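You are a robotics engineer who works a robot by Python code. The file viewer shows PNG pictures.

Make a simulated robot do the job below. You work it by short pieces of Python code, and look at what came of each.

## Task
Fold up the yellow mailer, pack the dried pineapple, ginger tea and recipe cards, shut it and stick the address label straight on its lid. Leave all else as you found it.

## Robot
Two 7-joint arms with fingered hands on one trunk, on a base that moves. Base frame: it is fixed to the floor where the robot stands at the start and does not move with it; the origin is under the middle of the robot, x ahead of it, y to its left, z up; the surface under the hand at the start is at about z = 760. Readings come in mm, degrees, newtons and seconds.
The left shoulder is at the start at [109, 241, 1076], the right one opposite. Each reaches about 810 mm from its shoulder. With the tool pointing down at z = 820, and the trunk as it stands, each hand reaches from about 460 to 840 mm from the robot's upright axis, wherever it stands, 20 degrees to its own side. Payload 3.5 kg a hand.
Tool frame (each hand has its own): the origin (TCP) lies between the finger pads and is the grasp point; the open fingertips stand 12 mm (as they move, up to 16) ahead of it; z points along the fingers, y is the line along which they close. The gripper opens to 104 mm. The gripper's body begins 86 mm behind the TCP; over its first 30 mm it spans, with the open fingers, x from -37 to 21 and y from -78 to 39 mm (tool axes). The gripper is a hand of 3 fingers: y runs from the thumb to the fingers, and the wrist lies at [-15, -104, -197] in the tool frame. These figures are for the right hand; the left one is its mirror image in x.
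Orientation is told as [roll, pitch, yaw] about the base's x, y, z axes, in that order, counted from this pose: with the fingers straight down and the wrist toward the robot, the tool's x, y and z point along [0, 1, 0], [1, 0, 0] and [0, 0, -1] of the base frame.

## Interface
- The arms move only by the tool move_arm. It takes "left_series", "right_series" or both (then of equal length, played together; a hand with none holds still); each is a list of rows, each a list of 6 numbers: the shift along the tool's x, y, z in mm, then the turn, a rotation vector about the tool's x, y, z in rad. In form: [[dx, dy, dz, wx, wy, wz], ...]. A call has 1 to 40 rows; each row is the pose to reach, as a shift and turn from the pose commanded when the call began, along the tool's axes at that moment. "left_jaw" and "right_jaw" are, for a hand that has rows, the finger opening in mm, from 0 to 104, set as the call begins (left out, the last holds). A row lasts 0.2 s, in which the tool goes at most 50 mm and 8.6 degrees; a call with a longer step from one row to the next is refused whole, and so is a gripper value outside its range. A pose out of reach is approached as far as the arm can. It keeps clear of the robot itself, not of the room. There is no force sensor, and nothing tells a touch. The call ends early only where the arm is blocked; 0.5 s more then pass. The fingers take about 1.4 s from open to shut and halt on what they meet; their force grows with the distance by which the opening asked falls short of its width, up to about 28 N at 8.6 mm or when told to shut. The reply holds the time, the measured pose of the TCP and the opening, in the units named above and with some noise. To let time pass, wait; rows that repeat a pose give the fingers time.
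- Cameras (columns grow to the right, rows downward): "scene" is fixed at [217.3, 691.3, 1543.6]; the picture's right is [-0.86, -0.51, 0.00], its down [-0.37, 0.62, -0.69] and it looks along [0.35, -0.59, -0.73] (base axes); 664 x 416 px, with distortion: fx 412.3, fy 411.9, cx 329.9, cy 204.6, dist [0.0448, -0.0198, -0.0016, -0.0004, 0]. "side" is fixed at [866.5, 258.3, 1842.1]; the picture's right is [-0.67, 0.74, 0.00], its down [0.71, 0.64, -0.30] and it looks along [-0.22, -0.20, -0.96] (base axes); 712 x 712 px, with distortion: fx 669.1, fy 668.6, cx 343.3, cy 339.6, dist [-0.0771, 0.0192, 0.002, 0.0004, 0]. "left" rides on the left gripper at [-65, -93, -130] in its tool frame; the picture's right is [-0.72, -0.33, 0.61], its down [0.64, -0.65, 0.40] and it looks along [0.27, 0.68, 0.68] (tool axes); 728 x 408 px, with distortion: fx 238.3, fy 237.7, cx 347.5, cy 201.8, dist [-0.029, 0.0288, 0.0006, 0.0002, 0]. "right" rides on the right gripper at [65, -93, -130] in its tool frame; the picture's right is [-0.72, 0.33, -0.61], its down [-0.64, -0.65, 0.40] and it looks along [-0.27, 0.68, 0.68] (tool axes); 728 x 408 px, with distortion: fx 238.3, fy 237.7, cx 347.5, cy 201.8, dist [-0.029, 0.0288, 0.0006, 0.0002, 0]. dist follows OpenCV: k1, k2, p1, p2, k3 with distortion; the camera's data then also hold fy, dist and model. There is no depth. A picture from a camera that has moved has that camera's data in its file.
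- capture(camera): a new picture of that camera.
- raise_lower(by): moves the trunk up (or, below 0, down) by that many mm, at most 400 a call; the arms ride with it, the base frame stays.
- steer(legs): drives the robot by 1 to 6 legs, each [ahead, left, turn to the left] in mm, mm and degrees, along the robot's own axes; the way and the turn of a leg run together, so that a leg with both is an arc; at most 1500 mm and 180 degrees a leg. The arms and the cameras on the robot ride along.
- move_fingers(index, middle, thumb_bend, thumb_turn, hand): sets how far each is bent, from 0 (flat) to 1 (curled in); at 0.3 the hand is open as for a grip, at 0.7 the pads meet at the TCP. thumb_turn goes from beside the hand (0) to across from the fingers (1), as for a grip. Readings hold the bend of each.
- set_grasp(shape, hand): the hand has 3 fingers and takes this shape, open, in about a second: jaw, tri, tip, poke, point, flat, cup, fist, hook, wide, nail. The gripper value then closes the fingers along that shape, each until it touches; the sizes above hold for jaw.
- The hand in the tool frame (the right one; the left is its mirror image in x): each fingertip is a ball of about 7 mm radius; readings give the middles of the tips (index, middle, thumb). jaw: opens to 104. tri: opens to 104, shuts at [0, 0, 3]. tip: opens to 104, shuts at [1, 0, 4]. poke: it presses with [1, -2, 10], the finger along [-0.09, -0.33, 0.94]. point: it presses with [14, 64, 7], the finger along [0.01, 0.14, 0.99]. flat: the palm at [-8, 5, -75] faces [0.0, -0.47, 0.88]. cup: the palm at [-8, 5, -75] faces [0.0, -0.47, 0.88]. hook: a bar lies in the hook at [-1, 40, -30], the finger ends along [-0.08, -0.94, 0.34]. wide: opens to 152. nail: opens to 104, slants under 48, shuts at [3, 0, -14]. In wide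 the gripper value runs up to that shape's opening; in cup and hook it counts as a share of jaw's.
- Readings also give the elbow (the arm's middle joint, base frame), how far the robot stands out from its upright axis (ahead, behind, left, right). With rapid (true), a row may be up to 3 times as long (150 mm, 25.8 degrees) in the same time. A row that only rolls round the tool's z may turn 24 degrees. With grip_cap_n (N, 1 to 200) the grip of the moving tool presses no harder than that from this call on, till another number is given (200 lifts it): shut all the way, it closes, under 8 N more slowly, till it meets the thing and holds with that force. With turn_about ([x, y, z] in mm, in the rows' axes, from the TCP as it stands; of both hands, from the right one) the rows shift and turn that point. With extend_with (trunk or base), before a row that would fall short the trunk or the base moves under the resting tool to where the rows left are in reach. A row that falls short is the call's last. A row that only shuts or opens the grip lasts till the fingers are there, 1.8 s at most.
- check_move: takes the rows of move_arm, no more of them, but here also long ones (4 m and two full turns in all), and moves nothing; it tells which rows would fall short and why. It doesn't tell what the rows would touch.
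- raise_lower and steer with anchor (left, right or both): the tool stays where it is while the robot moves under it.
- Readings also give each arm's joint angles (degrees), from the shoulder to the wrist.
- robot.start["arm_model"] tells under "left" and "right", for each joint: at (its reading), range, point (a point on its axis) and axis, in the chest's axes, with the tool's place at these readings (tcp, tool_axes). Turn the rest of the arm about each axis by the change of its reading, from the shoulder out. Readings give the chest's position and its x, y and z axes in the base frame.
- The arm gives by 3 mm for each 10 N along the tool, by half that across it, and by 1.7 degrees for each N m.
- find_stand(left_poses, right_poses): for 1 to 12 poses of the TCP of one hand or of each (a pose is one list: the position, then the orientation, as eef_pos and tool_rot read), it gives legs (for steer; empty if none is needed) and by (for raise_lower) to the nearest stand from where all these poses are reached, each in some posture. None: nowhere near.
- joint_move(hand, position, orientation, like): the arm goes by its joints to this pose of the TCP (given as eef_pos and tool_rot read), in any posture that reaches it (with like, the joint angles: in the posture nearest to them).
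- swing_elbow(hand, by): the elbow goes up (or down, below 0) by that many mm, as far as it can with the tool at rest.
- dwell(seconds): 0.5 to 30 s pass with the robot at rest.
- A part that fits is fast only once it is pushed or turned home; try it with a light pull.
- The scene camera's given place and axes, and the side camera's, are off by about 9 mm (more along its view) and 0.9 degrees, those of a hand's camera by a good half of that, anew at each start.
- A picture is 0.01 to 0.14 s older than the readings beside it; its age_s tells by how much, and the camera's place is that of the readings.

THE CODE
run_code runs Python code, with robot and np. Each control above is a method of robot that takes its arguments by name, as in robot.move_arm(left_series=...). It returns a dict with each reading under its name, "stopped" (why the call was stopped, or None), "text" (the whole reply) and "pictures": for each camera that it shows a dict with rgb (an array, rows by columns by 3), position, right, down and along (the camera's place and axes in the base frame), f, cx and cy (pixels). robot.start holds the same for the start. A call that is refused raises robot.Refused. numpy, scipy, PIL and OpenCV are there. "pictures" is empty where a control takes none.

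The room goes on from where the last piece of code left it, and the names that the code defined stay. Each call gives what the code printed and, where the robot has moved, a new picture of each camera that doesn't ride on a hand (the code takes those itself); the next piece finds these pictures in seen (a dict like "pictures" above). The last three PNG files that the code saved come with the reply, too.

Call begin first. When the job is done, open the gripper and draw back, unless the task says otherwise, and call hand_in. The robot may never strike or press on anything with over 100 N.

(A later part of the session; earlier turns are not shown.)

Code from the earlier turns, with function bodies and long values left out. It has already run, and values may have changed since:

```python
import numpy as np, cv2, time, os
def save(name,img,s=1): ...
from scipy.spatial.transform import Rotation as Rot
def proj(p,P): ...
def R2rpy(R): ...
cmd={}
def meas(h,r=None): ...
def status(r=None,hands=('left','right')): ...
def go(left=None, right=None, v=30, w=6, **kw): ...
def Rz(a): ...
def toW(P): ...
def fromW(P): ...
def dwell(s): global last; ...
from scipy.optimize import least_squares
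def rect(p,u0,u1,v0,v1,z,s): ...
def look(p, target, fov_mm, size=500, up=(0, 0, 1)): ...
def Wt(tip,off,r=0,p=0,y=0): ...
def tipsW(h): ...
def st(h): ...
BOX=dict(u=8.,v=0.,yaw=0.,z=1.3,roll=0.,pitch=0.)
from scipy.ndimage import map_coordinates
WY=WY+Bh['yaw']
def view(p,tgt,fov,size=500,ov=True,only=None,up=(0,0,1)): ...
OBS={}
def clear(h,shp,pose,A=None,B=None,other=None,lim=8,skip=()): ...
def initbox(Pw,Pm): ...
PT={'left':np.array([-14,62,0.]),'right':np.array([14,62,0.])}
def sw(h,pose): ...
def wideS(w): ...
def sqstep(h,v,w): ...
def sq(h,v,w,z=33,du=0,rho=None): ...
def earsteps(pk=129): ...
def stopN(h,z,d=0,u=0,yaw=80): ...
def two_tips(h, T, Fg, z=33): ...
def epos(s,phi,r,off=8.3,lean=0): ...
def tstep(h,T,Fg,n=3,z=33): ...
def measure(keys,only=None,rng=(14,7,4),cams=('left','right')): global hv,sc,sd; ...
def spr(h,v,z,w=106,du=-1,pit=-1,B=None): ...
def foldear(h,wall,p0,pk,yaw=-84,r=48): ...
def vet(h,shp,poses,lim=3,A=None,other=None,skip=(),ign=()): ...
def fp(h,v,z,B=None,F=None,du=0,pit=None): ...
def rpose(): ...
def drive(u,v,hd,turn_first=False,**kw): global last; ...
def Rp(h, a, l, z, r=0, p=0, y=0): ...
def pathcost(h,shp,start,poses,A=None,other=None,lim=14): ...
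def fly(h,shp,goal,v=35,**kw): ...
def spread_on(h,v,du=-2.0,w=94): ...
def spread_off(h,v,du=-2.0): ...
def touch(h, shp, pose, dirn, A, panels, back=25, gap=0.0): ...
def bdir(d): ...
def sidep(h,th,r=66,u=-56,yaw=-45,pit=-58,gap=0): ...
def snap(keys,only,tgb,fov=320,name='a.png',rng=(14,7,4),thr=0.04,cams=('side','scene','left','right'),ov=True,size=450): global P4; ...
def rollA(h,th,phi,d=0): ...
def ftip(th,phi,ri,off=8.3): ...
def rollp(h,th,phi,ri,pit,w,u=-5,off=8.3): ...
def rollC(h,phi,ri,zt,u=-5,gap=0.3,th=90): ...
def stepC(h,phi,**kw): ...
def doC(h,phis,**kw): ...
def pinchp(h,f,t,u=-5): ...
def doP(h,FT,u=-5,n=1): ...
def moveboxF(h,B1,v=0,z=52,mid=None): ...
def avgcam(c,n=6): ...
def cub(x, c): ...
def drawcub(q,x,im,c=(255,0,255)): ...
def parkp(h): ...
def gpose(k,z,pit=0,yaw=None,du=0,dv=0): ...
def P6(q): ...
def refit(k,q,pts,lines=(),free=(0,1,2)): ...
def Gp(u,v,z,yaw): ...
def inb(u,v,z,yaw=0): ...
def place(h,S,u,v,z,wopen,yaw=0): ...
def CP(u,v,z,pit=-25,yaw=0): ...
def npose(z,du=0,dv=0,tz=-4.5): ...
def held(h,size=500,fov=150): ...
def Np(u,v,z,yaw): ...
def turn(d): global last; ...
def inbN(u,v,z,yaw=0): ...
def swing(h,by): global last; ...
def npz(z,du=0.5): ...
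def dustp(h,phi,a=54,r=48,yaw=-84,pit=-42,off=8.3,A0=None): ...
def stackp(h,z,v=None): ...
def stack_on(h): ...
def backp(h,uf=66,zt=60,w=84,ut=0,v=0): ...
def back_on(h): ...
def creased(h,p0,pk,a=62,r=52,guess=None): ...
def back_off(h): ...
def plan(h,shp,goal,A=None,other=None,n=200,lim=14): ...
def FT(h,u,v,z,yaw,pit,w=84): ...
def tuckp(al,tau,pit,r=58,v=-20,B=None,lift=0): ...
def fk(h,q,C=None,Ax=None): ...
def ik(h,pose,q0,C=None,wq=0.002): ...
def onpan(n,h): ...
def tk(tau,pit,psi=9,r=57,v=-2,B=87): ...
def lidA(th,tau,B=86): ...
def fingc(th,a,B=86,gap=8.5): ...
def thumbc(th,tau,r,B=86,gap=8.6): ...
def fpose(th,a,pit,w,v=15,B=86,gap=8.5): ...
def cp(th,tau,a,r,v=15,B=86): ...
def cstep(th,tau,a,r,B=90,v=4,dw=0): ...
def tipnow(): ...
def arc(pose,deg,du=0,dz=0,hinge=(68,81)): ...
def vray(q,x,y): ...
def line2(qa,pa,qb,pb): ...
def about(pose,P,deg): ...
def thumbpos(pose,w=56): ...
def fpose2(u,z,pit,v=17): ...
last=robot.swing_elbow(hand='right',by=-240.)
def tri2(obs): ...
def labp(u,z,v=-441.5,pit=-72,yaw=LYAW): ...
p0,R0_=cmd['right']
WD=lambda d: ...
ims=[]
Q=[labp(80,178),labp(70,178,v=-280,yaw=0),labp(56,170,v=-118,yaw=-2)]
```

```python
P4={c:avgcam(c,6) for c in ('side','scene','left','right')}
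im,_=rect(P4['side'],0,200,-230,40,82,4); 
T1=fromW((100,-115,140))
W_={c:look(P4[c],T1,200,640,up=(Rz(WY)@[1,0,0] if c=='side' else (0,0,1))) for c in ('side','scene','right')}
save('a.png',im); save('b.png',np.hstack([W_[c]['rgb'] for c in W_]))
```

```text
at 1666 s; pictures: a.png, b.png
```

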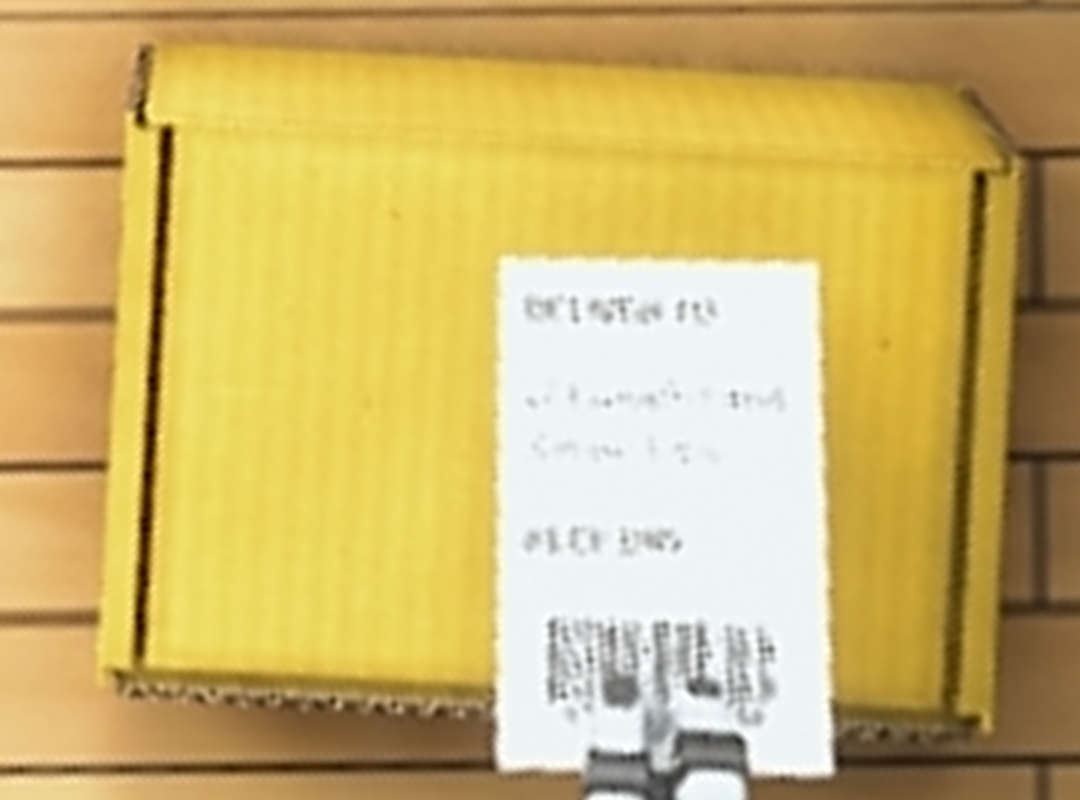

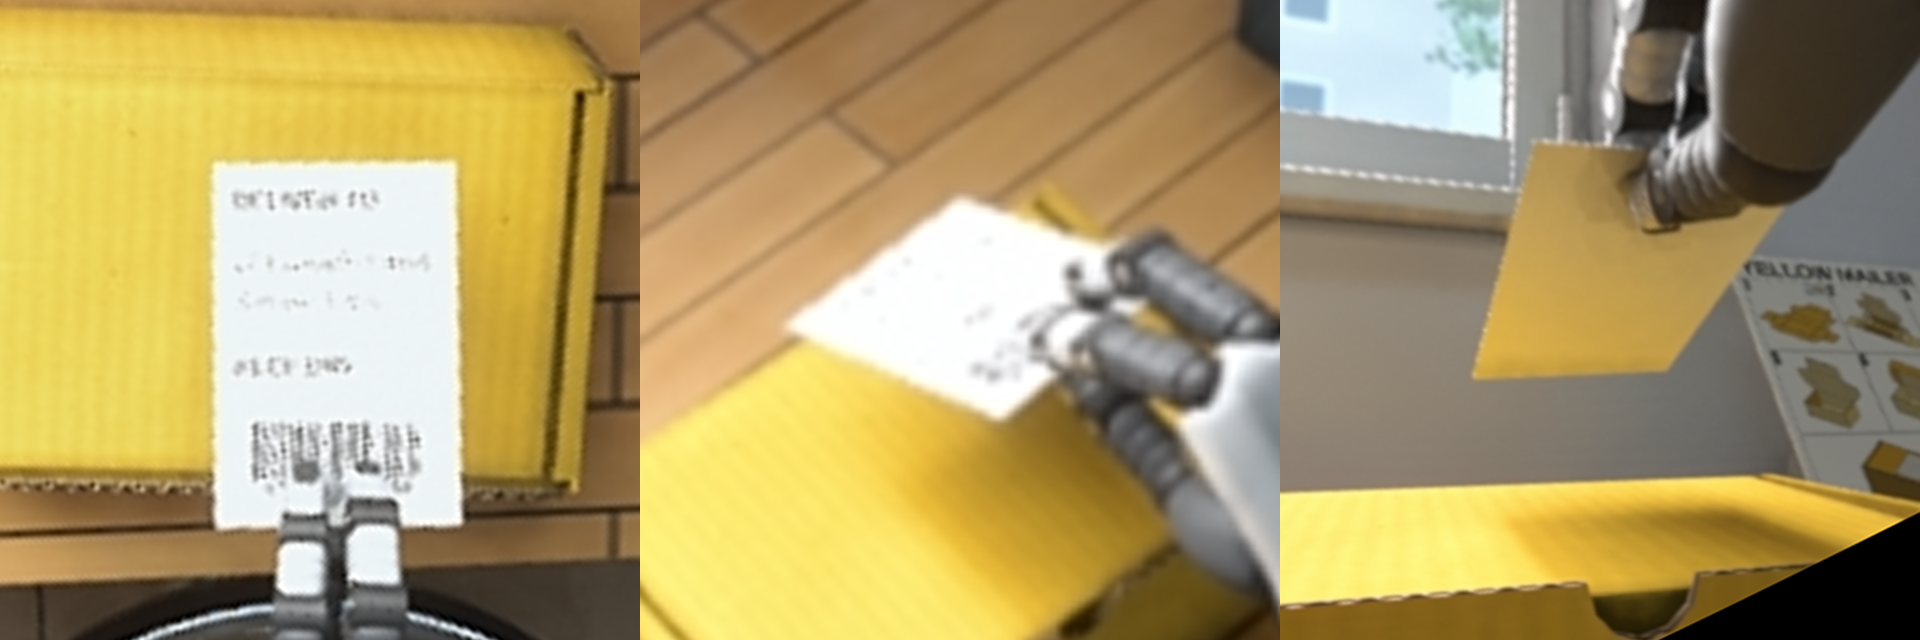

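```python
T0=T1
cs={'FL':[(213,163),(146,327),(193,379)],'FR':[(456,161),(322,197),(387,371)],'NL':[(215,529),(361,421),(253,142)]}
Vs=[W_['side'],W_['scene'],W_['right']]
for k,c in cs.items():
    print(k,'all',tri2(list(zip(Vs,c))),'fixed',tri2(list(zip(Vs[:2],c[:2]))),'side+right',tri2([(Vs[0],c[0]),(Vs[2],c[2])]))
st('right')
print(toW(W_['side']['position']))
```

```text
FL all (array([146.8, -82.6, 122.6]), [0.3, 0.3, 0.0]) fixed (array([146.8, -82.7, 122.3]), [0.3, 0.2]) side+right (array([146.8, -82.7, 122.6]), [0.3, 0.0])
FR all (array([ 147.1, -158.8,  126.5]), [0.3, 0.9, 0.1]) fixed (array([ 146.8, -159.1,  127.3]), [0.4, 0.3]) side+right (array([ 146.9, -158.6,  126.5]), [0.3, 0.0])
NL all (array([ 43.6, -80.1, 172.8]), [0.5, 1.4, 0.1]) fixed (array([ 44. , -79.5, 171.8]), [0.5, 0.4]) side+right (array([ 44. , -80.3, 173. ]), [0.4, 0.0])
right tips [[58.7, -109.1, 173.2], [58.0, -127.0, 174.7], [52.8, -115.2, 165.1]] err [-0.3  0.8 -2.4] 0.2 loc [[6.8, 5.0, 4.4], [-11.1, 6.4, 3.9], [0.4, -4.5, 1.5]] w 0.0
[ 410.12393998  -36.21629411 1080.62713893]
at 1666 s; pictures: none, as the robot has not moved
```

```python
LW,LL=76.2,114.4
def labcorn(x):  # x: far edge centre u,v,z, yaw, slope, roll -> FL,FR,NR,NL (W)
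    Rm=Rot.from_euler('ZYX',[x[3],x[4],x[5]],degrees=True).as_matrix()
    return np.array([[0,LW/2,0],[0,-LW/2,0],[-LL,-LW/2,0],[-LL,LW/2,0]])@Rm.T+x[:3]
def labT(x):
    T=np.eye(4); T[:3,:3]=Rz(WY)@Rot.from_euler('ZYX',[x[3],x[4],x[5]],degrees=True).as_matrix(); T[:3,3]=fromW(x[:3]); return T
Pm=np.array([[146.8,-82.6,122.6],[147.0,-158.7,126.6],[43.8,-80.1,172.8]])
LX=least_squares(lambda x:(labcorn(x)[[0,1,3]]-Pm).ravel(),[147,-120,124,0,26,0]).x; print(np.round(LX,2))
LIDC=np.array([95.5,-99.6]); LIDY=-3.0
FE=LIDC+Rz(LIDY)[:2,:2]@[57.2,-19]; print(FE)
def moveL(x0,x1):
    D=labT(np.array(x1,float))@np.linalg.inv(labT(np.array(x0,float))); p,R=cmd['right']; return (D[:3,:3]@p+D[:3,3],D[:3,:3]@R)
X1=np.array([FE[0],FE[1],95,LIDY,19,0]); q=moveL(LX,X1)
print(np.round(toW(q[0]),1),np.round(R2rpy(q[1]),1),sw('right',q))
BOX.update(u=LIDC[0]+1.5,v=LIDC[1],yaw=LIDY)
qd=(q[0]+[0,0,-13],q[1])
if vet('right',wideS(1),[q,qd],lim=12):
    go(right=q,v=4,w=2); dwell(0.7); LX=X1.copy(); st('right')
    P4={c:avgcam(c,6) for c in ('side','scene','left','right')}
    def labov(c,t=(100,-120,105),fov=200,size=640,x=None):
        q=look(P4[c],fromW(t),fov,size,up=(Rz(WY)@[1,0,0] if c=='side' else (0,0,1))); im=q['rgb'].copy(); K=labcorn(LX if x is None else x)
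        for i in range(4):
            for a in proj(q,fromW(np.linspace(K[i],K[(i+1)%4],12))): cv2.circle(im,(int(round(a[0])),int(round(a[1]))),1,(255,0,0),-1)
        return im
    save('a.png',np.hstack([labov(c) for c in ('side','scene','right')]))
```

```text
[ 146.83 -120.62  124.63   -1.34   25.98   -3.36]
[ 151.62722622 -121.56757786]
[  53.  -114.5  130.9] [ 16.5 -78.5 -31.8] 453
right 4 rows {'F:t2': (10.2, 3)} OK
right tips [[56.0, -107.9, 135.2], [56.0, -124.4, 134.0], [52.6, -114.4, 123.9]] err [-1.1  1.2 -0.7] 0.3 loc [[6.0, 5.3, 2.7], [-10.5, 5.4, 4.1], [-1.5, -5.9, 2.0]] w 0.1
at 1669 s; pictures: scene, side, a.png
```

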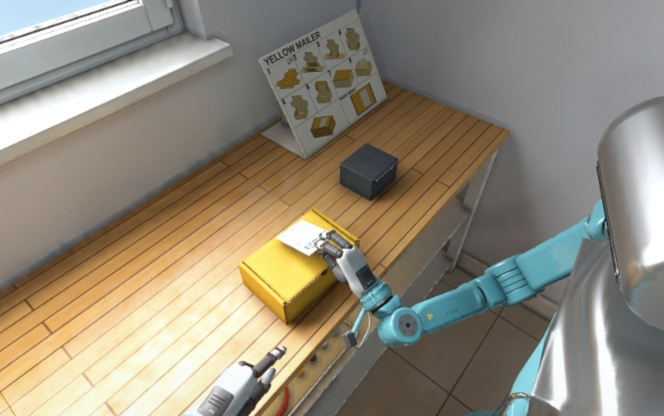

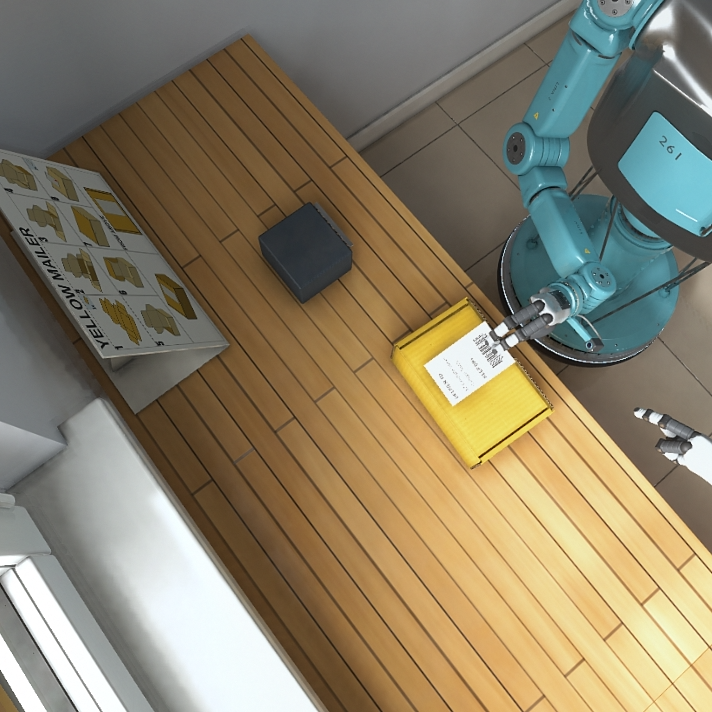

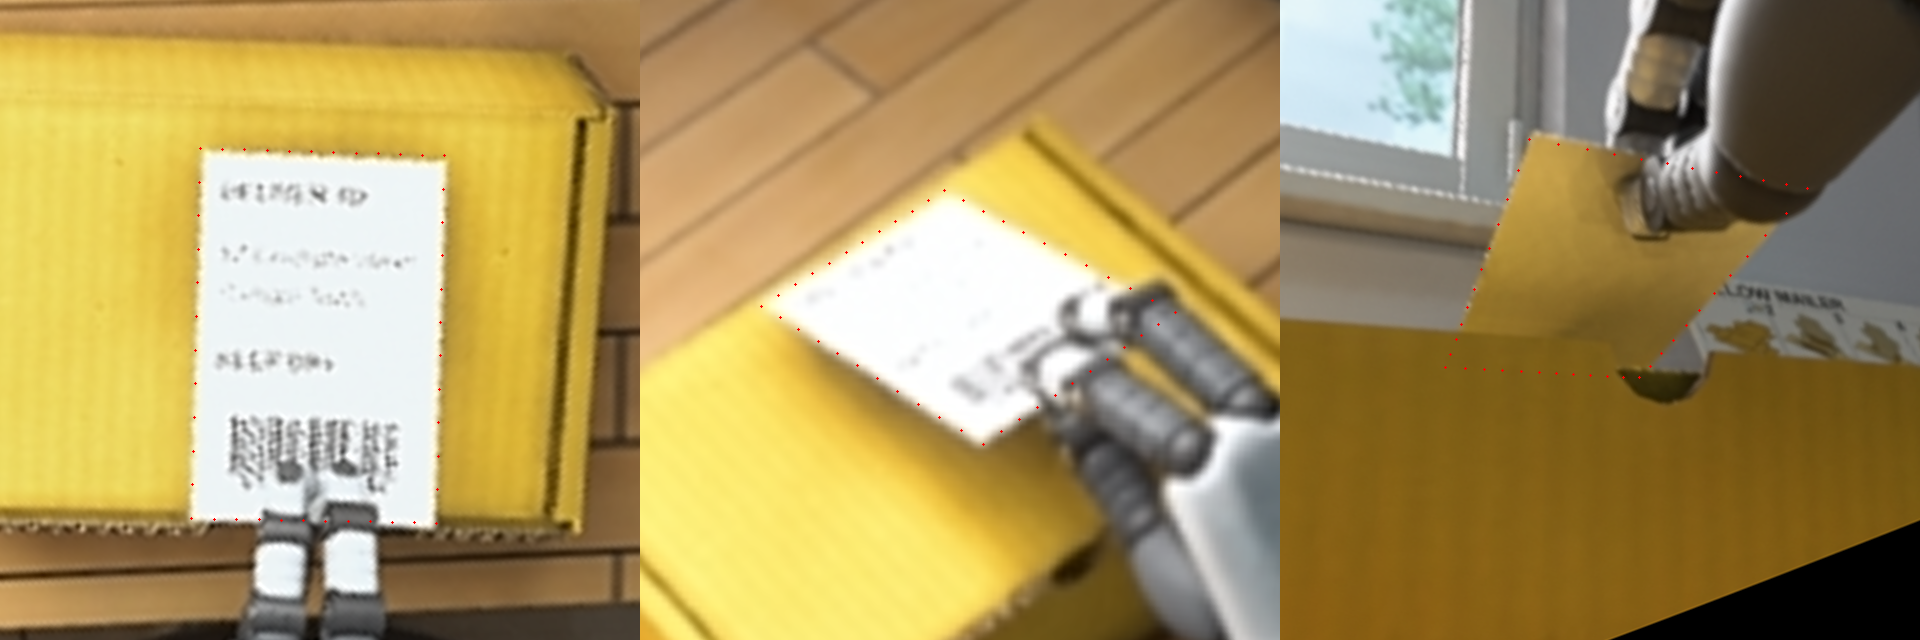

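```python
def fitlab(pics,x0,free=(0,1,2,3,4,5),edges=(0,1,3),tmax=0.85,skip=None):
    x=np.array(x0,float)
    for r in (4,2.5):
        D=[]
        for p in pics:
            Bc=p['rgb'][...,2].astype(float); K=labcorn(x); ctr=proj(p,fromW(K.mean(0))[None])[0]
            for e in edges:
                t=np.linspace(0.08,0.92,30) if e in (0,2) else (np.linspace(0.05,tmax,36) if e==1 else np.linspace(1-tmax,0.95,36))
                P=K[e]+t[:,None]*(K[(e+1)%4]-K[e]); a=proj(p,fromW(P)); d=a[-1]-a[0]; n=np.array([d[1],-d[0]])/np.linalg.norm(d)
                if (a.mean(0)-ctr)@n<0: n=-n
                s=np.linspace(-r,r,41); S=a[:,None]+s[None,:,None]*n; f=map_coordinates(Bc,[S[...,1],S[...,0]],order=1)
                hi=f[:,:5].mean(1); lo=f[:,-5:].mean(1); ok=(hi-lo>60)&(hi>170)
                pos=-r+(np.clip((f-lo[:,None])/(hi-lo+1e-6)[:,None],0,1)).mean(1)*2*r
                D.append((p,e,t[ok],(a+pos[:,None]*n)[ok],n))
        def res(y):
            xx=x.copy(); xx[list(free)]=y[:-2]; K=labcorn(xx); out=[]
            for p,e,t,m_,n in D:
                if len(t): out.append((proj(p,fromW(K[e]+t[:,None]*(K[(e+1)%4]-K[e])))-m_)@n+y[-1 if p['hand']=='scene' else -2])
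            return np.concatenate(out+[(xx-x0)*0.05,y[-2:]*0.1])
        s=least_squares(res,np.r_[x[list(free)],0,0],loss='soft_l1',f_scale=0.3); x[list(free)]=s.x[:-2]
    print('label',np.round(x,2),'bias',np.round(s.x[-2:],2),'n',[len(d[2]) for d in D],'med',round(float(np.median(abs(s.fun))),2)); return x
def lidyaw(p,z=82.5):
    im,_=rect(p,0,200,-230,40,z,4); g=im[...,0].astype(float)+im[...,1]; out=[]
    for x0,x1 in ((166,140),(980,950)):
        ys=np.arange(200,640,4); xs=[]
        for y in ys:
            c=int(x0+(x1-x0)*(y-150)/535); row=g[y-2:y+2,c-20:c+21].mean(0); w=np.clip(np.percentile(row,50)-40-row,0,None); xs.append(c-20+(w*np.arange(41)).sum()/max(w.sum(),1e-6))
        k=np.polyfit(ys,xs,1); out.append((round(float(np.degrees(np.arctan(k[0]))),2),round(float(40-np.polyval(k,418)/4),1)))
    return out
print(lidyaw(P4['side']))
LX=fitlab([P4['side'],P4['scene']],X1)
```

```text
[(-3.08, 2.2), (-3.26, -201.4)]
label [ 150.2  -122.3    95.14   -3.66   18.59    2.23] bias [0.08 0.44] n [30, 36, 36, 30, 31, 36] med 0.05
at 1669 s; pictures: none, as the robot has not moved
```

```python
LIDY=-3.15; FE=LIDC+Rz(LIDY)[:2,:2]@[57.2,-19]
X1=np.array([FE[0],FE[1],87.5,LIDY,18.6,0.2]); q=moveL(LX,X1)
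if vet('right',wideS(1),[q],lim=12):
    go(right=q,v=2,w=1); dwell(0.8); st('right')
    P4={c:avgcam(c,6) for c in ('side','scene','right')}
    LX=fitlab([P4['side'],P4['scene']],X1); print(np.round(X1,2))
    save('a.png',np.hstack([labov(c) for c in ('side','scene','right')]))
ql=Wt((145,-118,125),PT['left'],0,-32,-70); print(sw('left',ql),clear('left','point',Wt((145,-118,88),PT['left'],0,-32,-70),other=(wideS(1),cmd['right']),lim=30))
```

```text
right 1 rows {} OK
right tips [[57.9, -108.3, 127.6], [58.3, -124.9, 127.1], [54.6, -115.4, 116.6]] err [-0.4  0.6 -0.5] 0.2 loc [[6.0, 5.3, 2.7], [-10.5, 5.4, 4.1], [-1.5, -5.9, 2.0]] w 0.1
label [ 151.96 -119.67   87.5    -2.19   18.87   -0.49] bias [0.03 0.42] n [30, 36, 36, 30, 32, 36] med 0.04
[ 151.57 -121.71   87.5    -3.15   18.6     0.2 ]
560 {'B:m1': 12.7, 'B:mtip': 20.5, 'B:m2': 13.2, 'B:i2': 21.3, 'B:itip': 13.5, 'lid:m1': 4.1, 'lid:mtip': -2.2, 'lid:m2': -2.4, 'lid:i2': 11.4, 'lid:t2': -8.2, 'lid:itip': -1.4, 'lid:ttip': -7.5, 'lid:t1': -3.2, 'lid:i1': 28.4, 'eBL:t1': 26.1, 'dL:mtip': 22.0, 'dL:t2': 18.9, 'dL:m2': 27.0, 'dL:t1': 12.8, 'SL:palm': 28.0, 'SL:t1': 19.5, 'TL:mtip': 25.2, 'TL:t2': 23.0, 'TL:palm': 28.0, 'TL:t1': 14.8, 'IL:mtip': 25.2, 'IL:t2': 23.0, 'IL:t1': 14.8, 'stack:mtip': 26.9, 'stack:m2': 26.7, 'stack:t2': 20.7, 'stack:itip': 27.8, 'stack:ttip': 21.4, 'stack:t1': 25.6}
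at 1671 s; pictures: scene, side, a.png
```

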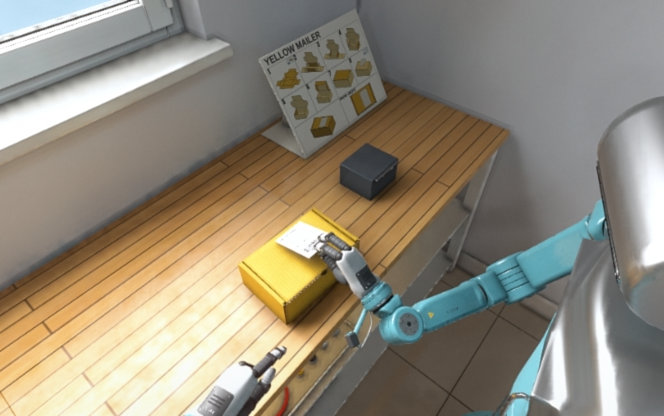

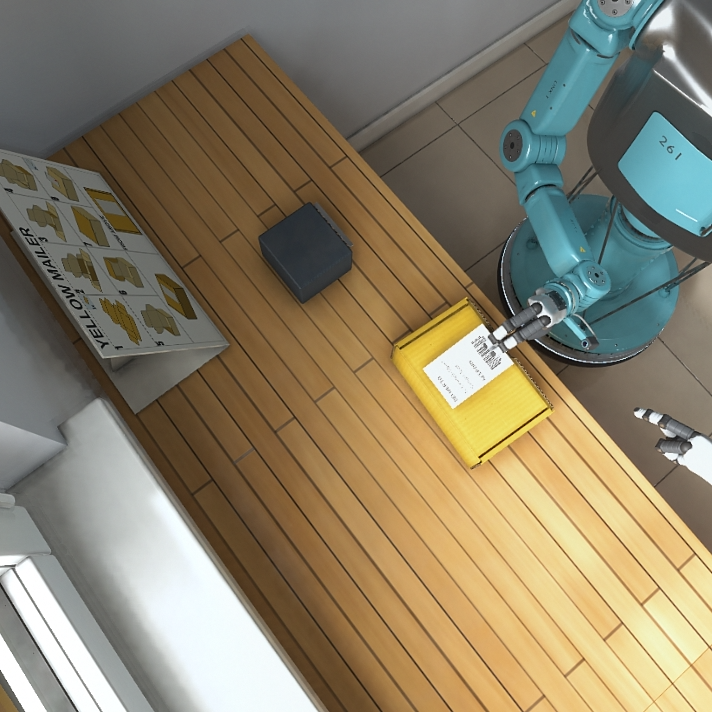

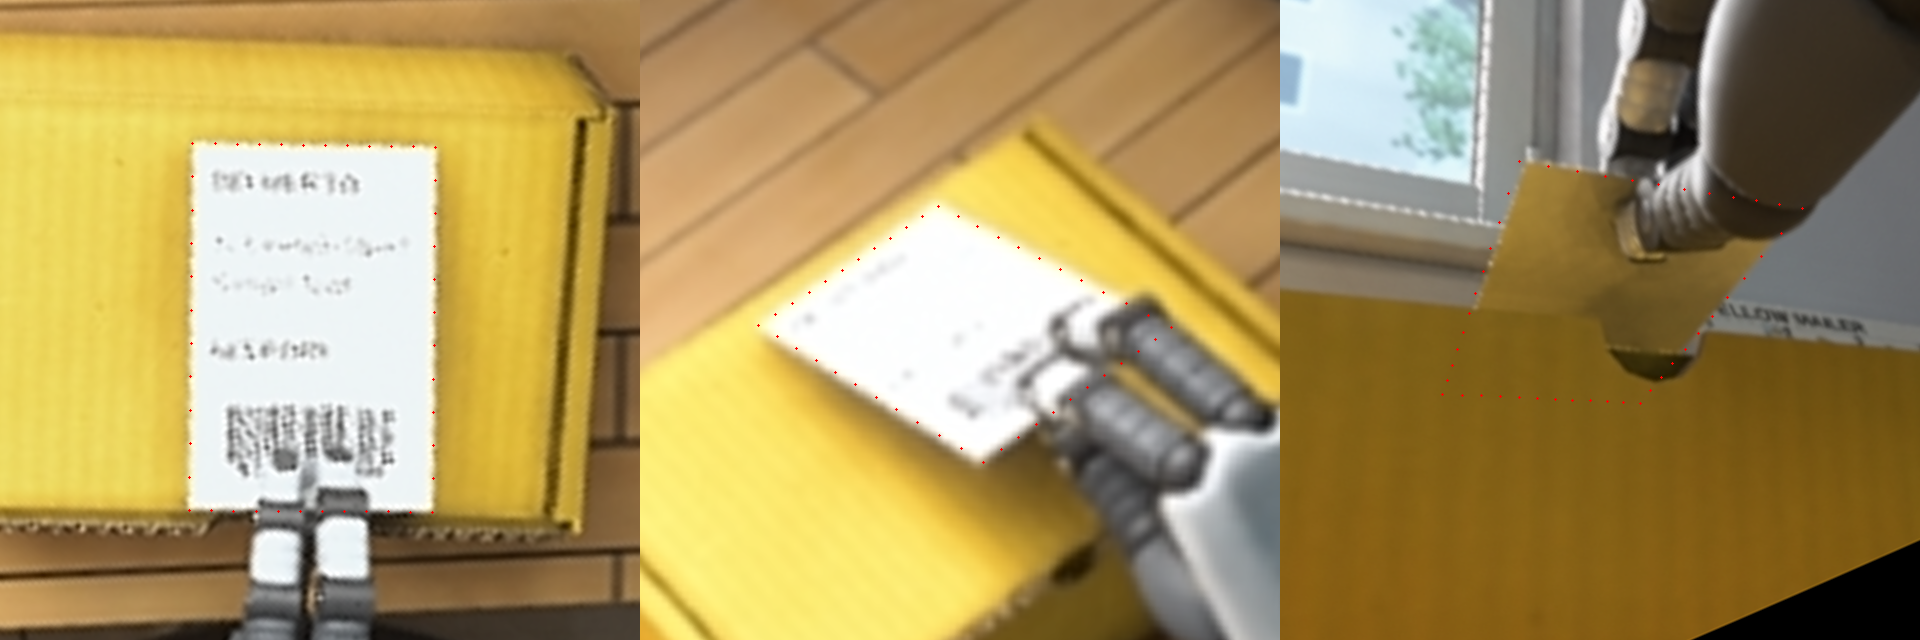

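```python
X1=np.array([FE[0],FE[1]+0.3,86.5,LIDY+0.1,18.8,0.0]); q=moveL(LX,X1)
go(right=q,v=2,w=1); dwell(0.8)
P4={c:avgcam(c,6) for c in ('side','scene','right')}
LX=fitlab([P4['side'],P4['scene']],X1); print(np.round(X1,2))
def lpress(u,v,z,pit=-5,yaw=-55):
    w=LIDC+Rz(LIDY)[:2,:2]@[u,v]; return Wt((w[0],w[1],z),(-13.8,62.3,0),0,pit,yaw)
for pit in (-12,-5,0):
    for uu in (50,20):
        ql=lpress(uu,-19,89,pit); x,e=ik('left',ql,np.array(last['left_joint angles']))
        print(pit,uu,sw('left',ql),round(e,1),{k:d for k,d in clear('left','point',ql,other=(wideS(1),cmd['right']),lim=25).items() if k.split(':')[0] in('lid','hand')})
```

```text
label [ 150.74 -123.07   86.44   -3.53   18.93    2.74] bias [0.08 0.43] n [30, 36, 36, 30, 31, 36] med 0.05
[ 151.57 -121.41   86.5    -3.05   18.8     0.  ]
-12 50 514 0.0 {'lid:m1': 21.5, 'lid:m2': 22.0, 'lid:i2': 13.9, 'lid:t2': 12.7, 'lid:itip': -0.5, 'lid:ttip': 13.4}
-12 20 485 0.0 {'lid:m1': 21.8, 'lid:m2': 22.3, 'lid:i2': 14.2, 'lid:t2': 12.9, 'lid:itip': -0.2, 'lid:ttip': 13.6}
-5 50 524 0.0 {'lid:t2': 19.3, 'lid:itip': -0.4, 'lid:ttip': 20.0, 'lid:i2': 14.1}
-5 20 494 0.0 {'lid:t2': 19.6, 'lid:itip': -0.2, 'lid:ttip': 20.3, 'lid:i2': 14.4, 'hand:ttip': 24.2}
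0 50 533 0.0 {'lid:t2': 23.9, 'lid:itip': -0.4, 'lid:ttip': 24.6, 'lid:i2': 14.1}
0 20 503 0.0 {'lid:t2': 24.1, 'lid:itip': -0.1, 'lid:ttip': 24.8, 'lid:i2': 14.3, 'hand:ttip': 23.4}
at 1672 s; pictures: scene, side
```

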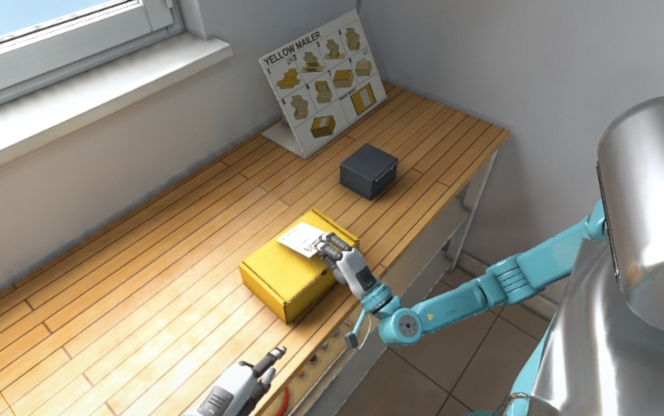

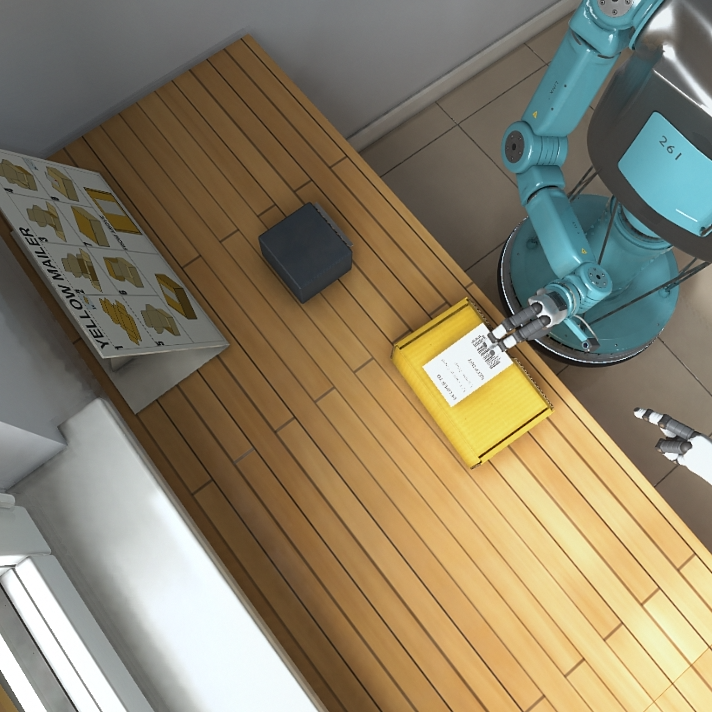

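```python
x=LX.copy(); x[5]=0.5; x[2]=86.5; x[4]=18.8
fitlab([P4['side']],x,free=(0,1,3))
oth=(wideS(1),cmd['right'])
OBS['label']=(fromW((97,-119,105)),np.array([57.,40,22]),WY+LIDY)
qa=lpress(50,60,150,-8)
fly('left','point',qa,other=oth,lim=18); dwell(0.5); status()
del OBS['label']
P4={c:avgcam(c,6) for c in ('side','scene','left','right')}
LX=fitlab([P4['side'],P4['scene'],P4['left']],LX)
save('a.png',np.hstack([labov(c) for c in ('side','scene','left')]))
```

```text
label [ 150.9  -123.15   86.5    -3.65   18.8     0.5 ] bias [-0.02  0.  ] n [30, 36, 36] med 0.04
plan left 1 legs, cost 8 min clear 18
left [595.6, 378.4, 902.8] [-0.2, -8.1, -65.9] w 0.2 err [-0.7 -1.   1.5] 0.2 q [94.3, 28.0, -72.5, 65.1, 99.6, -58.7, -32.6]
right [499.5, 265.3, 881.1] [10.6, -78.7, -25.7] w 0.1 err [-2.6  1.1 -1.1] 0.4 q [34.2, 1.8, -59.2, 88.2, -96.5, -71.4, 93.3]
t 1674.4 stopped None
label [ 151.22 -122.56   87.14   -3.45   19.4     0.83] bias [0.03 0.18] n [30, 36, 36, 30, 32, 36, 30, 32, 36] med 0.13
at 1674 s; pictures: scene, side, a.png
```

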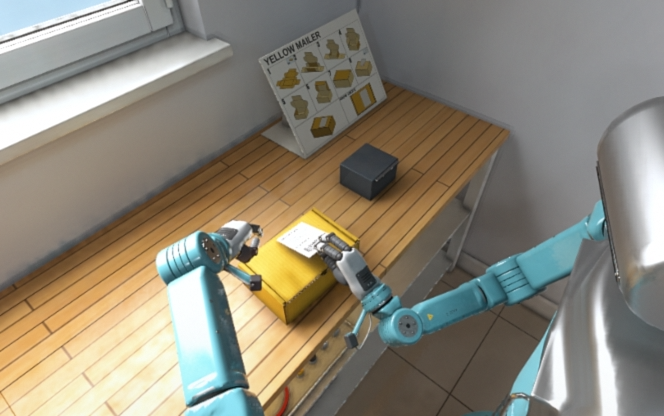

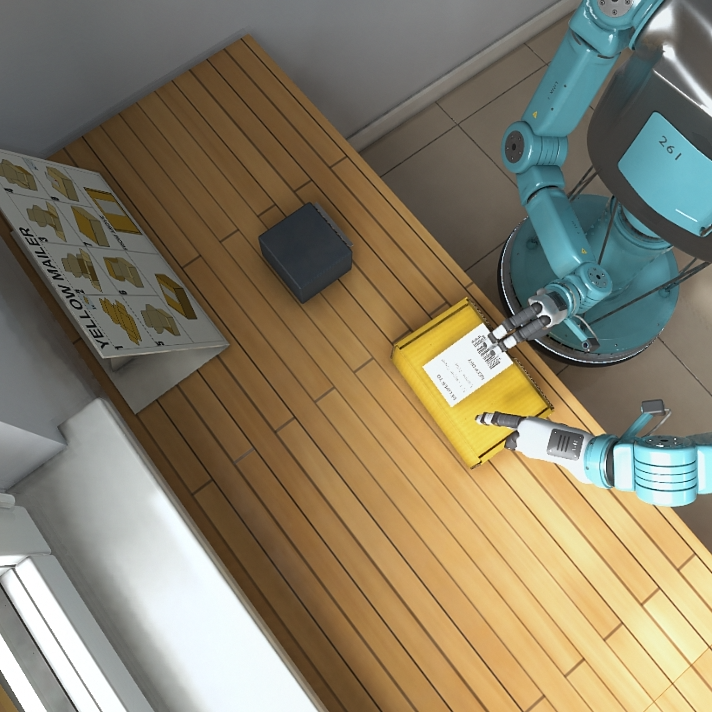

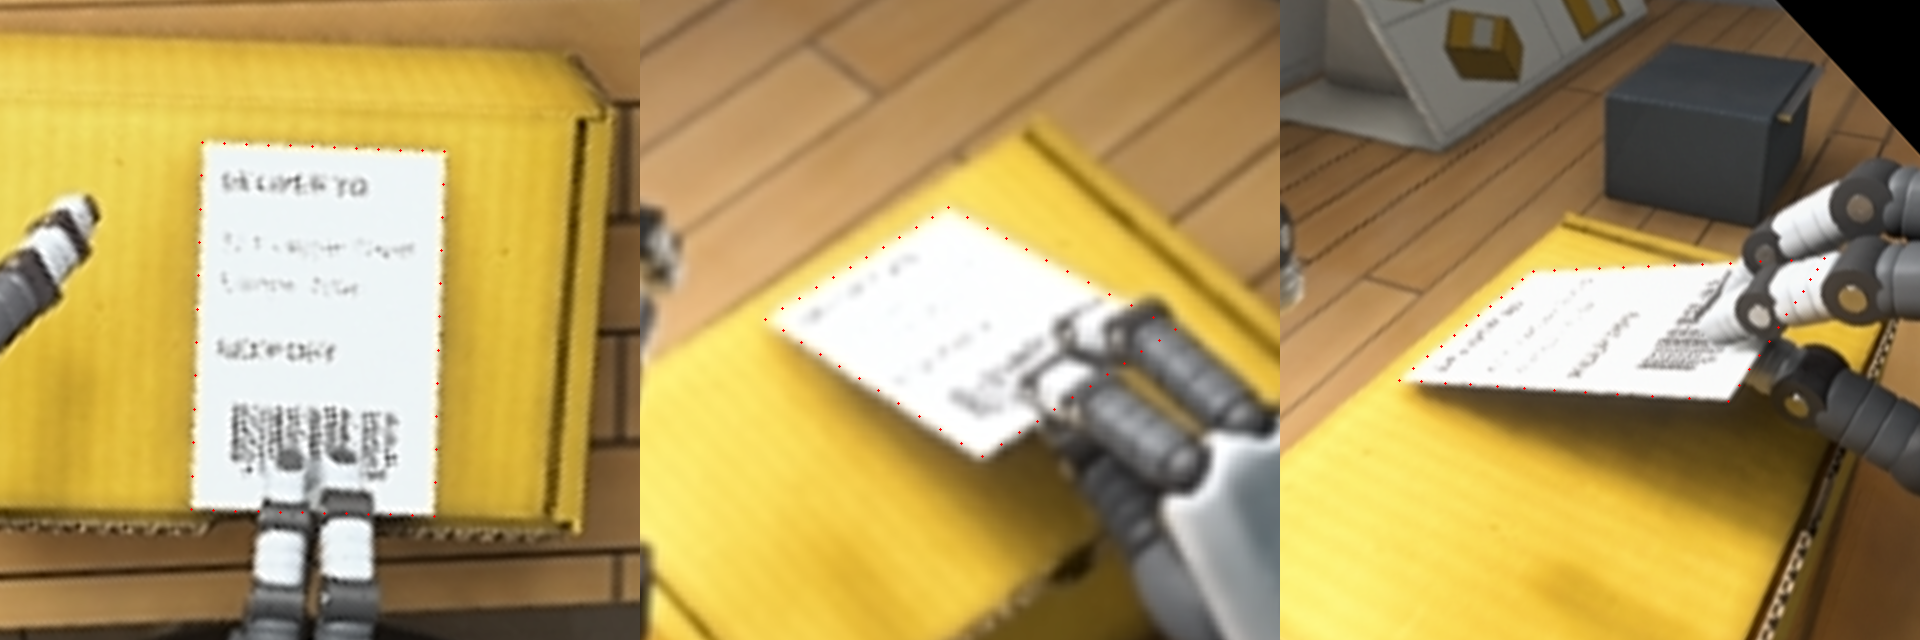

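```python
p,R=cmd['right']
go(right=(p+WD([-0.6,0.3,-8]),R),v=1.5); dwell(0.8); st('right')
P4={c:avgcam(c,5) for c in ('side','scene','left')}
x=LX.copy(); x[2]=83; x[4]=17.5
LX=fitlab([P4['side'],P4['scene'],P4['left']],x)
save('a.png',np.hstack([labov(c) for c in ('side','scene','left')]))
```

```text
right tips [[57.3, -107.5, 114.8], [57.0, -124.6, 115.1], [52.8, -114.6, 105.4]] err [-0.6  1.  -3.2] 0.3 loc [[6.6, 4.3, 3.3], [-10.5, 5.4, 4.1], [-1.2, -5.4, 1.2]] w 0.1
label [ 152.56 -122.66   83.82   -3.69   16.29   -0.45] bias [0.01 0.17] n [30, 36, 36, 30, 33, 36, 30, 32, 36] med 0.12
at 1677 s; pictures: scene, side, a.png
```

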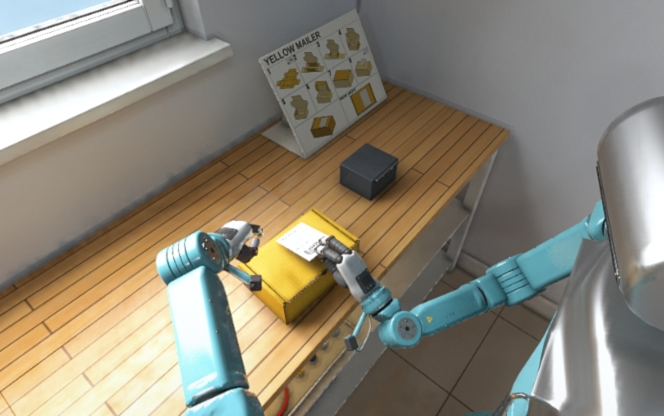

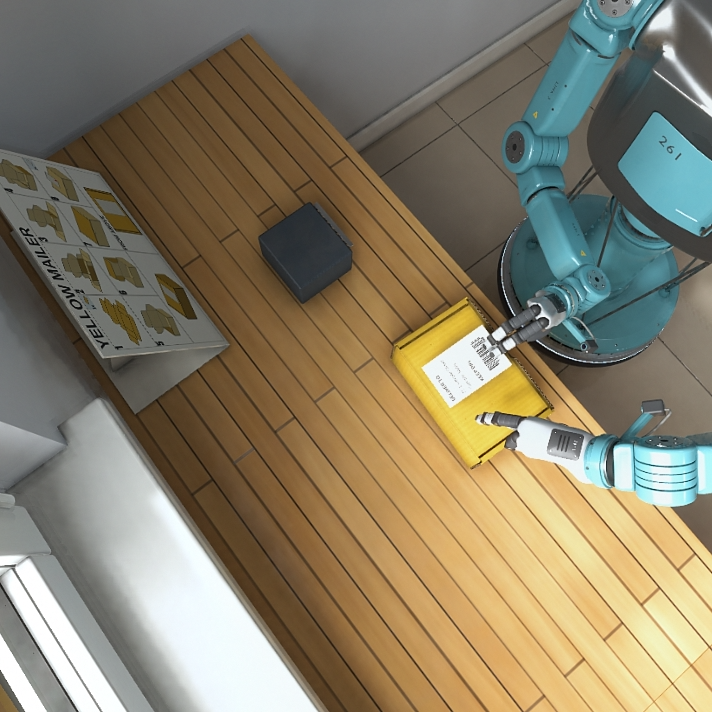

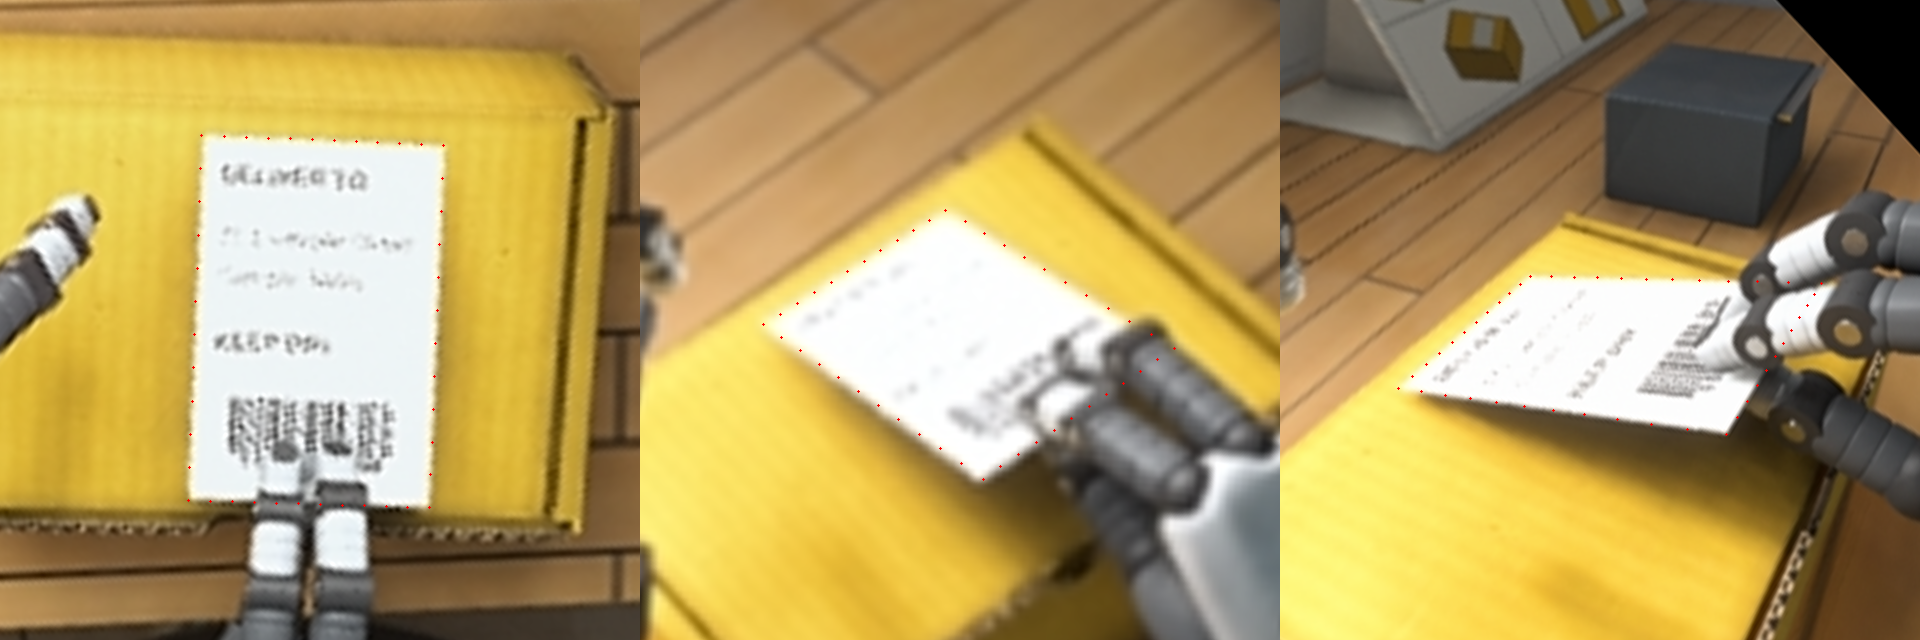

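```python
def pressat(u,v,top=104,zs=(91,88.5,86.5,85),emax=2.6,pit=-8,hold=0.5):
    go(left=lpress(u,v,top,pit),v=12); go(left=lpress(u,v,94,pit),v=4)
    for z in zs:
        go(left=lpress(u,v,z,pit),v=2); dwell(0.5); e=meas('left')[0][2]-cmd['left'][0][2]; t=tipsW('left')[0]
        if t[2]-z>emax+1.5: break
    print((u,v),'z',z,'tip',np.round(t,1),'e',round(e,1))
Q=[lpress(50,-20,125,-8),lpress(50,-20,104,-8)]
if vet('left','point',Q,lim=12,other=(wideS(1),cmd['right'])):
    go(left=Q[0],v=14)
    pressat(50,-20)
    P4={c:avgcam(c,4) for c in ('side','scene','left')}; st('right')
    save('a.png',np.hstack([labov(c) for c in ('side','scene','left')]))
```

```text
left 7 rows {} OK
(50, -20) z 86.5 tip [ 143.4 -123.6   91.2] e 4.3
right tips [[56.4, -108.5, 115.8], [55.9, -123.8, 115.8], [53.8, -114.3, 105.9]] err [-0.7  1.  -3.2] 0.3 loc [[5.6, 5.2, 2.4], [-9.7, 5.8, 2.9], [-0.8, -4.8, 2.1]] w 1.7
at 1684 s; pictures: scene, side, a.png
```

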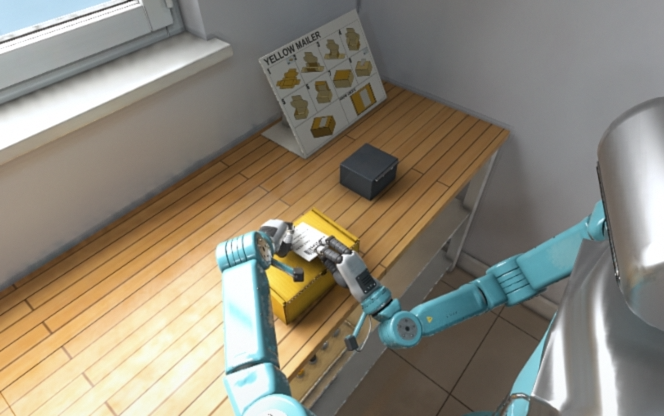

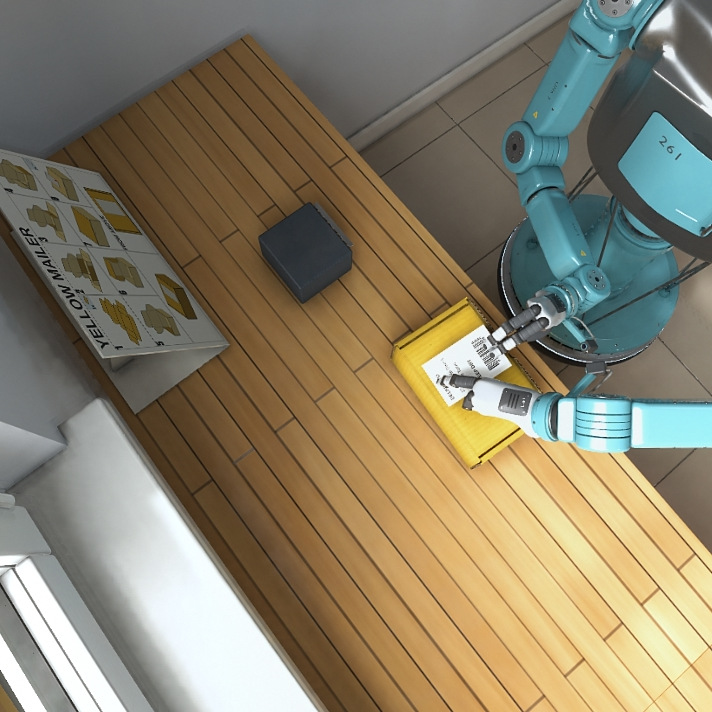

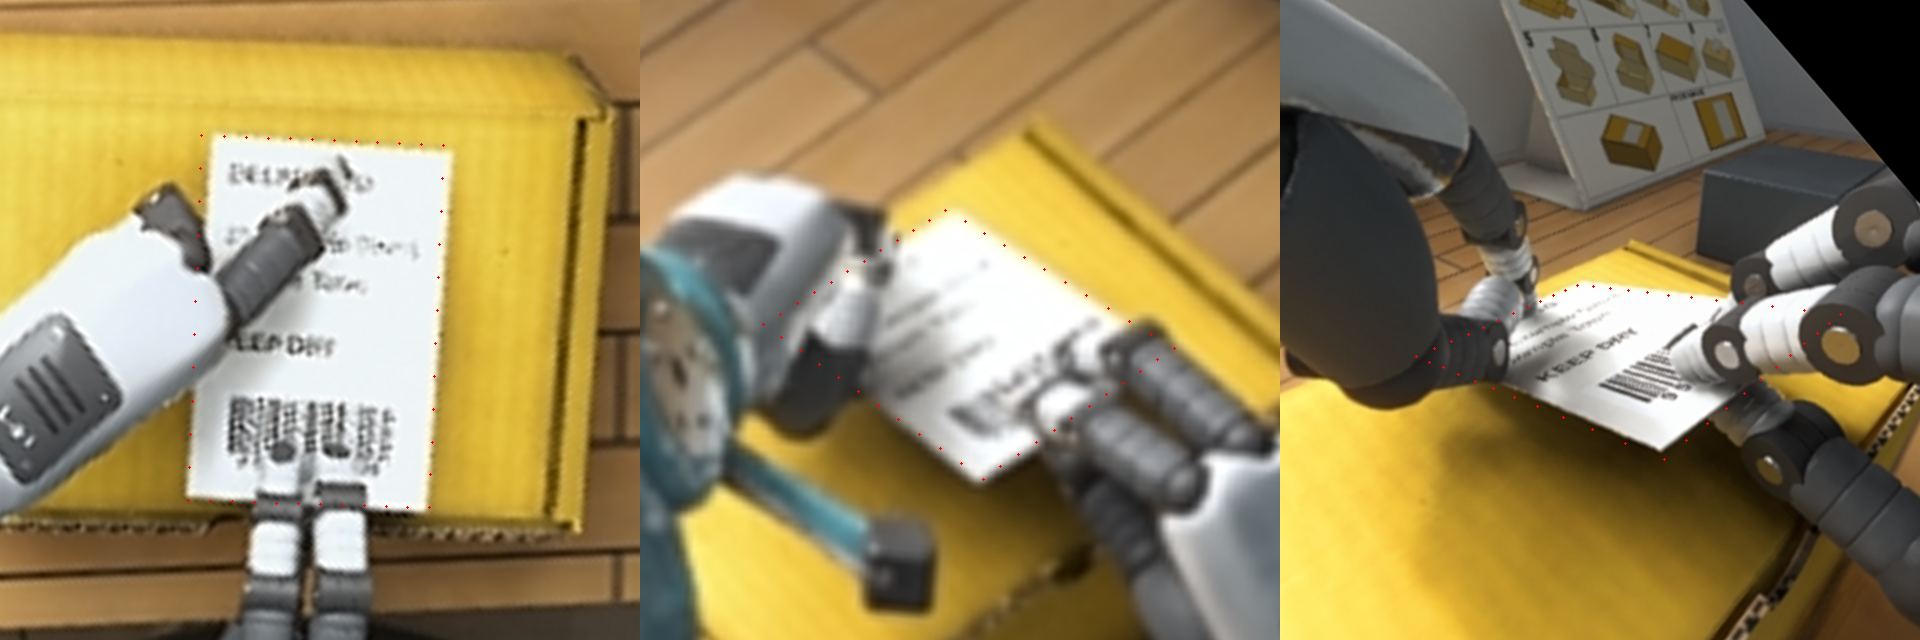

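```python
def flatlab(p,zf=83.3,slope=16.3,u_f=152.0,s=4):
    # rectified view on the label's plane, in lid axes
    U,V=np.meshgrid(75-np.arange(150*s)/s,40-np.arange(130*s)/s,indexing='ij')
    w=np.c_[U.ravel(),V.ravel()]@Rz(LIDY)[:2,:2].T+LIDC
    z=zf+np.clip(57-U.ravel(),0,None)*np.tan(np.radians(slope))
    uv=proj(p,fromW(np.c_[w,z])).reshape(U.shape+(2,)).astype(np.float32); return cv2.remap(p['rgb'],uv[...,0],uv[...,1],cv2.INTER_CUBIC)
def edges(im,s=4,rows=(90,500)):
    b=im[...,2].astype(float); ys=np.arange(rows[0],rows[1],6); xs=[]
    for y in ys:
        row=b[y-2:y+3].mean(0); j=np.where(row[300:]>150)[0]; j=300+j.max(); xs.append(j+(row[j]-150)/(row[j]-row[j+1]))
    k=np.polyfit(ys,xs,1); return 'right edge angle',round(float(np.degrees(np.arctan(k[0]))),2),'v',round(float(40-np.polyval(k,300)/s),1)
im=flatlab(avgcam('side',6)); print(edges(im)); save('a.png',im)
print(lidyaw(P4['side'])[1])
```

```text
('right edge angle', -2.62, 'v', -58.5)
(-3.26, -201.4)
at 1684 s; pictures: a.png
```

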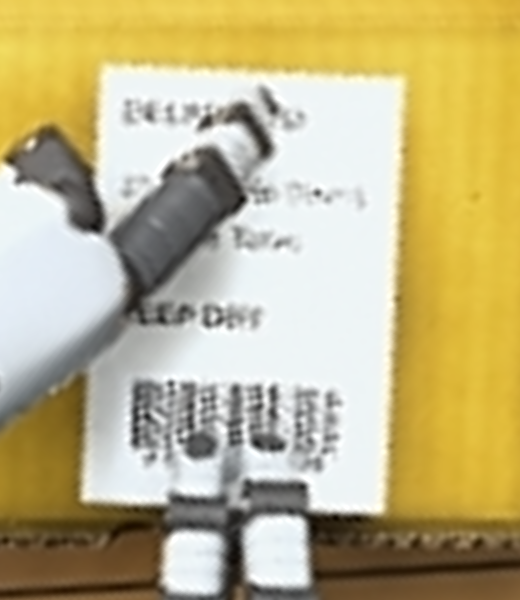

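```python
def aboutz(pose,P,deg): Rm=Rz(deg); return (P+Rm@(pose[0]-P),Rm@pose[1])
piv=fromW([143.4,-123.6,83]); qR0=cmd['right']
go(right=aboutz(qR0,piv,2.2),v=1,w=0.6); dwell(0.8); st('right'); st('left')
sd=avgcam('side',6); im=flatlab(sd); print(edges(im),lidyaw(sd)[1]); save('a.png',np.hstack([im,cv2.resize(view(avgcam('left',3),(100,-120,100),200,600,ov=False),(600,600))]))
```

```text
right tips [[55.7, -111.8, 118.4], [55.8, -128.7, 118.5], [53.0, -117.7, 108.3]] err [-1.2  1.1 -0.8] 0.2 loc [[5.6, 5.4, 2.6], [-11.3, 6.2, 3.3], [-0.8, -4.8, 2.1]] w 0.3
left tips [[143.5, -123.8, 91.3], [119.4, -46.6, 135.7], [121.0, -97.1, 113.0]] err [-0.1 -1.8  3.4] 1.0 loc [[-14.2, 61.8, -0.4], [10.2, -7.3, -56.4], [-17.4, 30.9, -27.2]] w 0.0
('right edge angle', -1.05, 'v', -60.4) (-3.24, -201.4)
at 1686 s; pictures: scene, side, a.png
```

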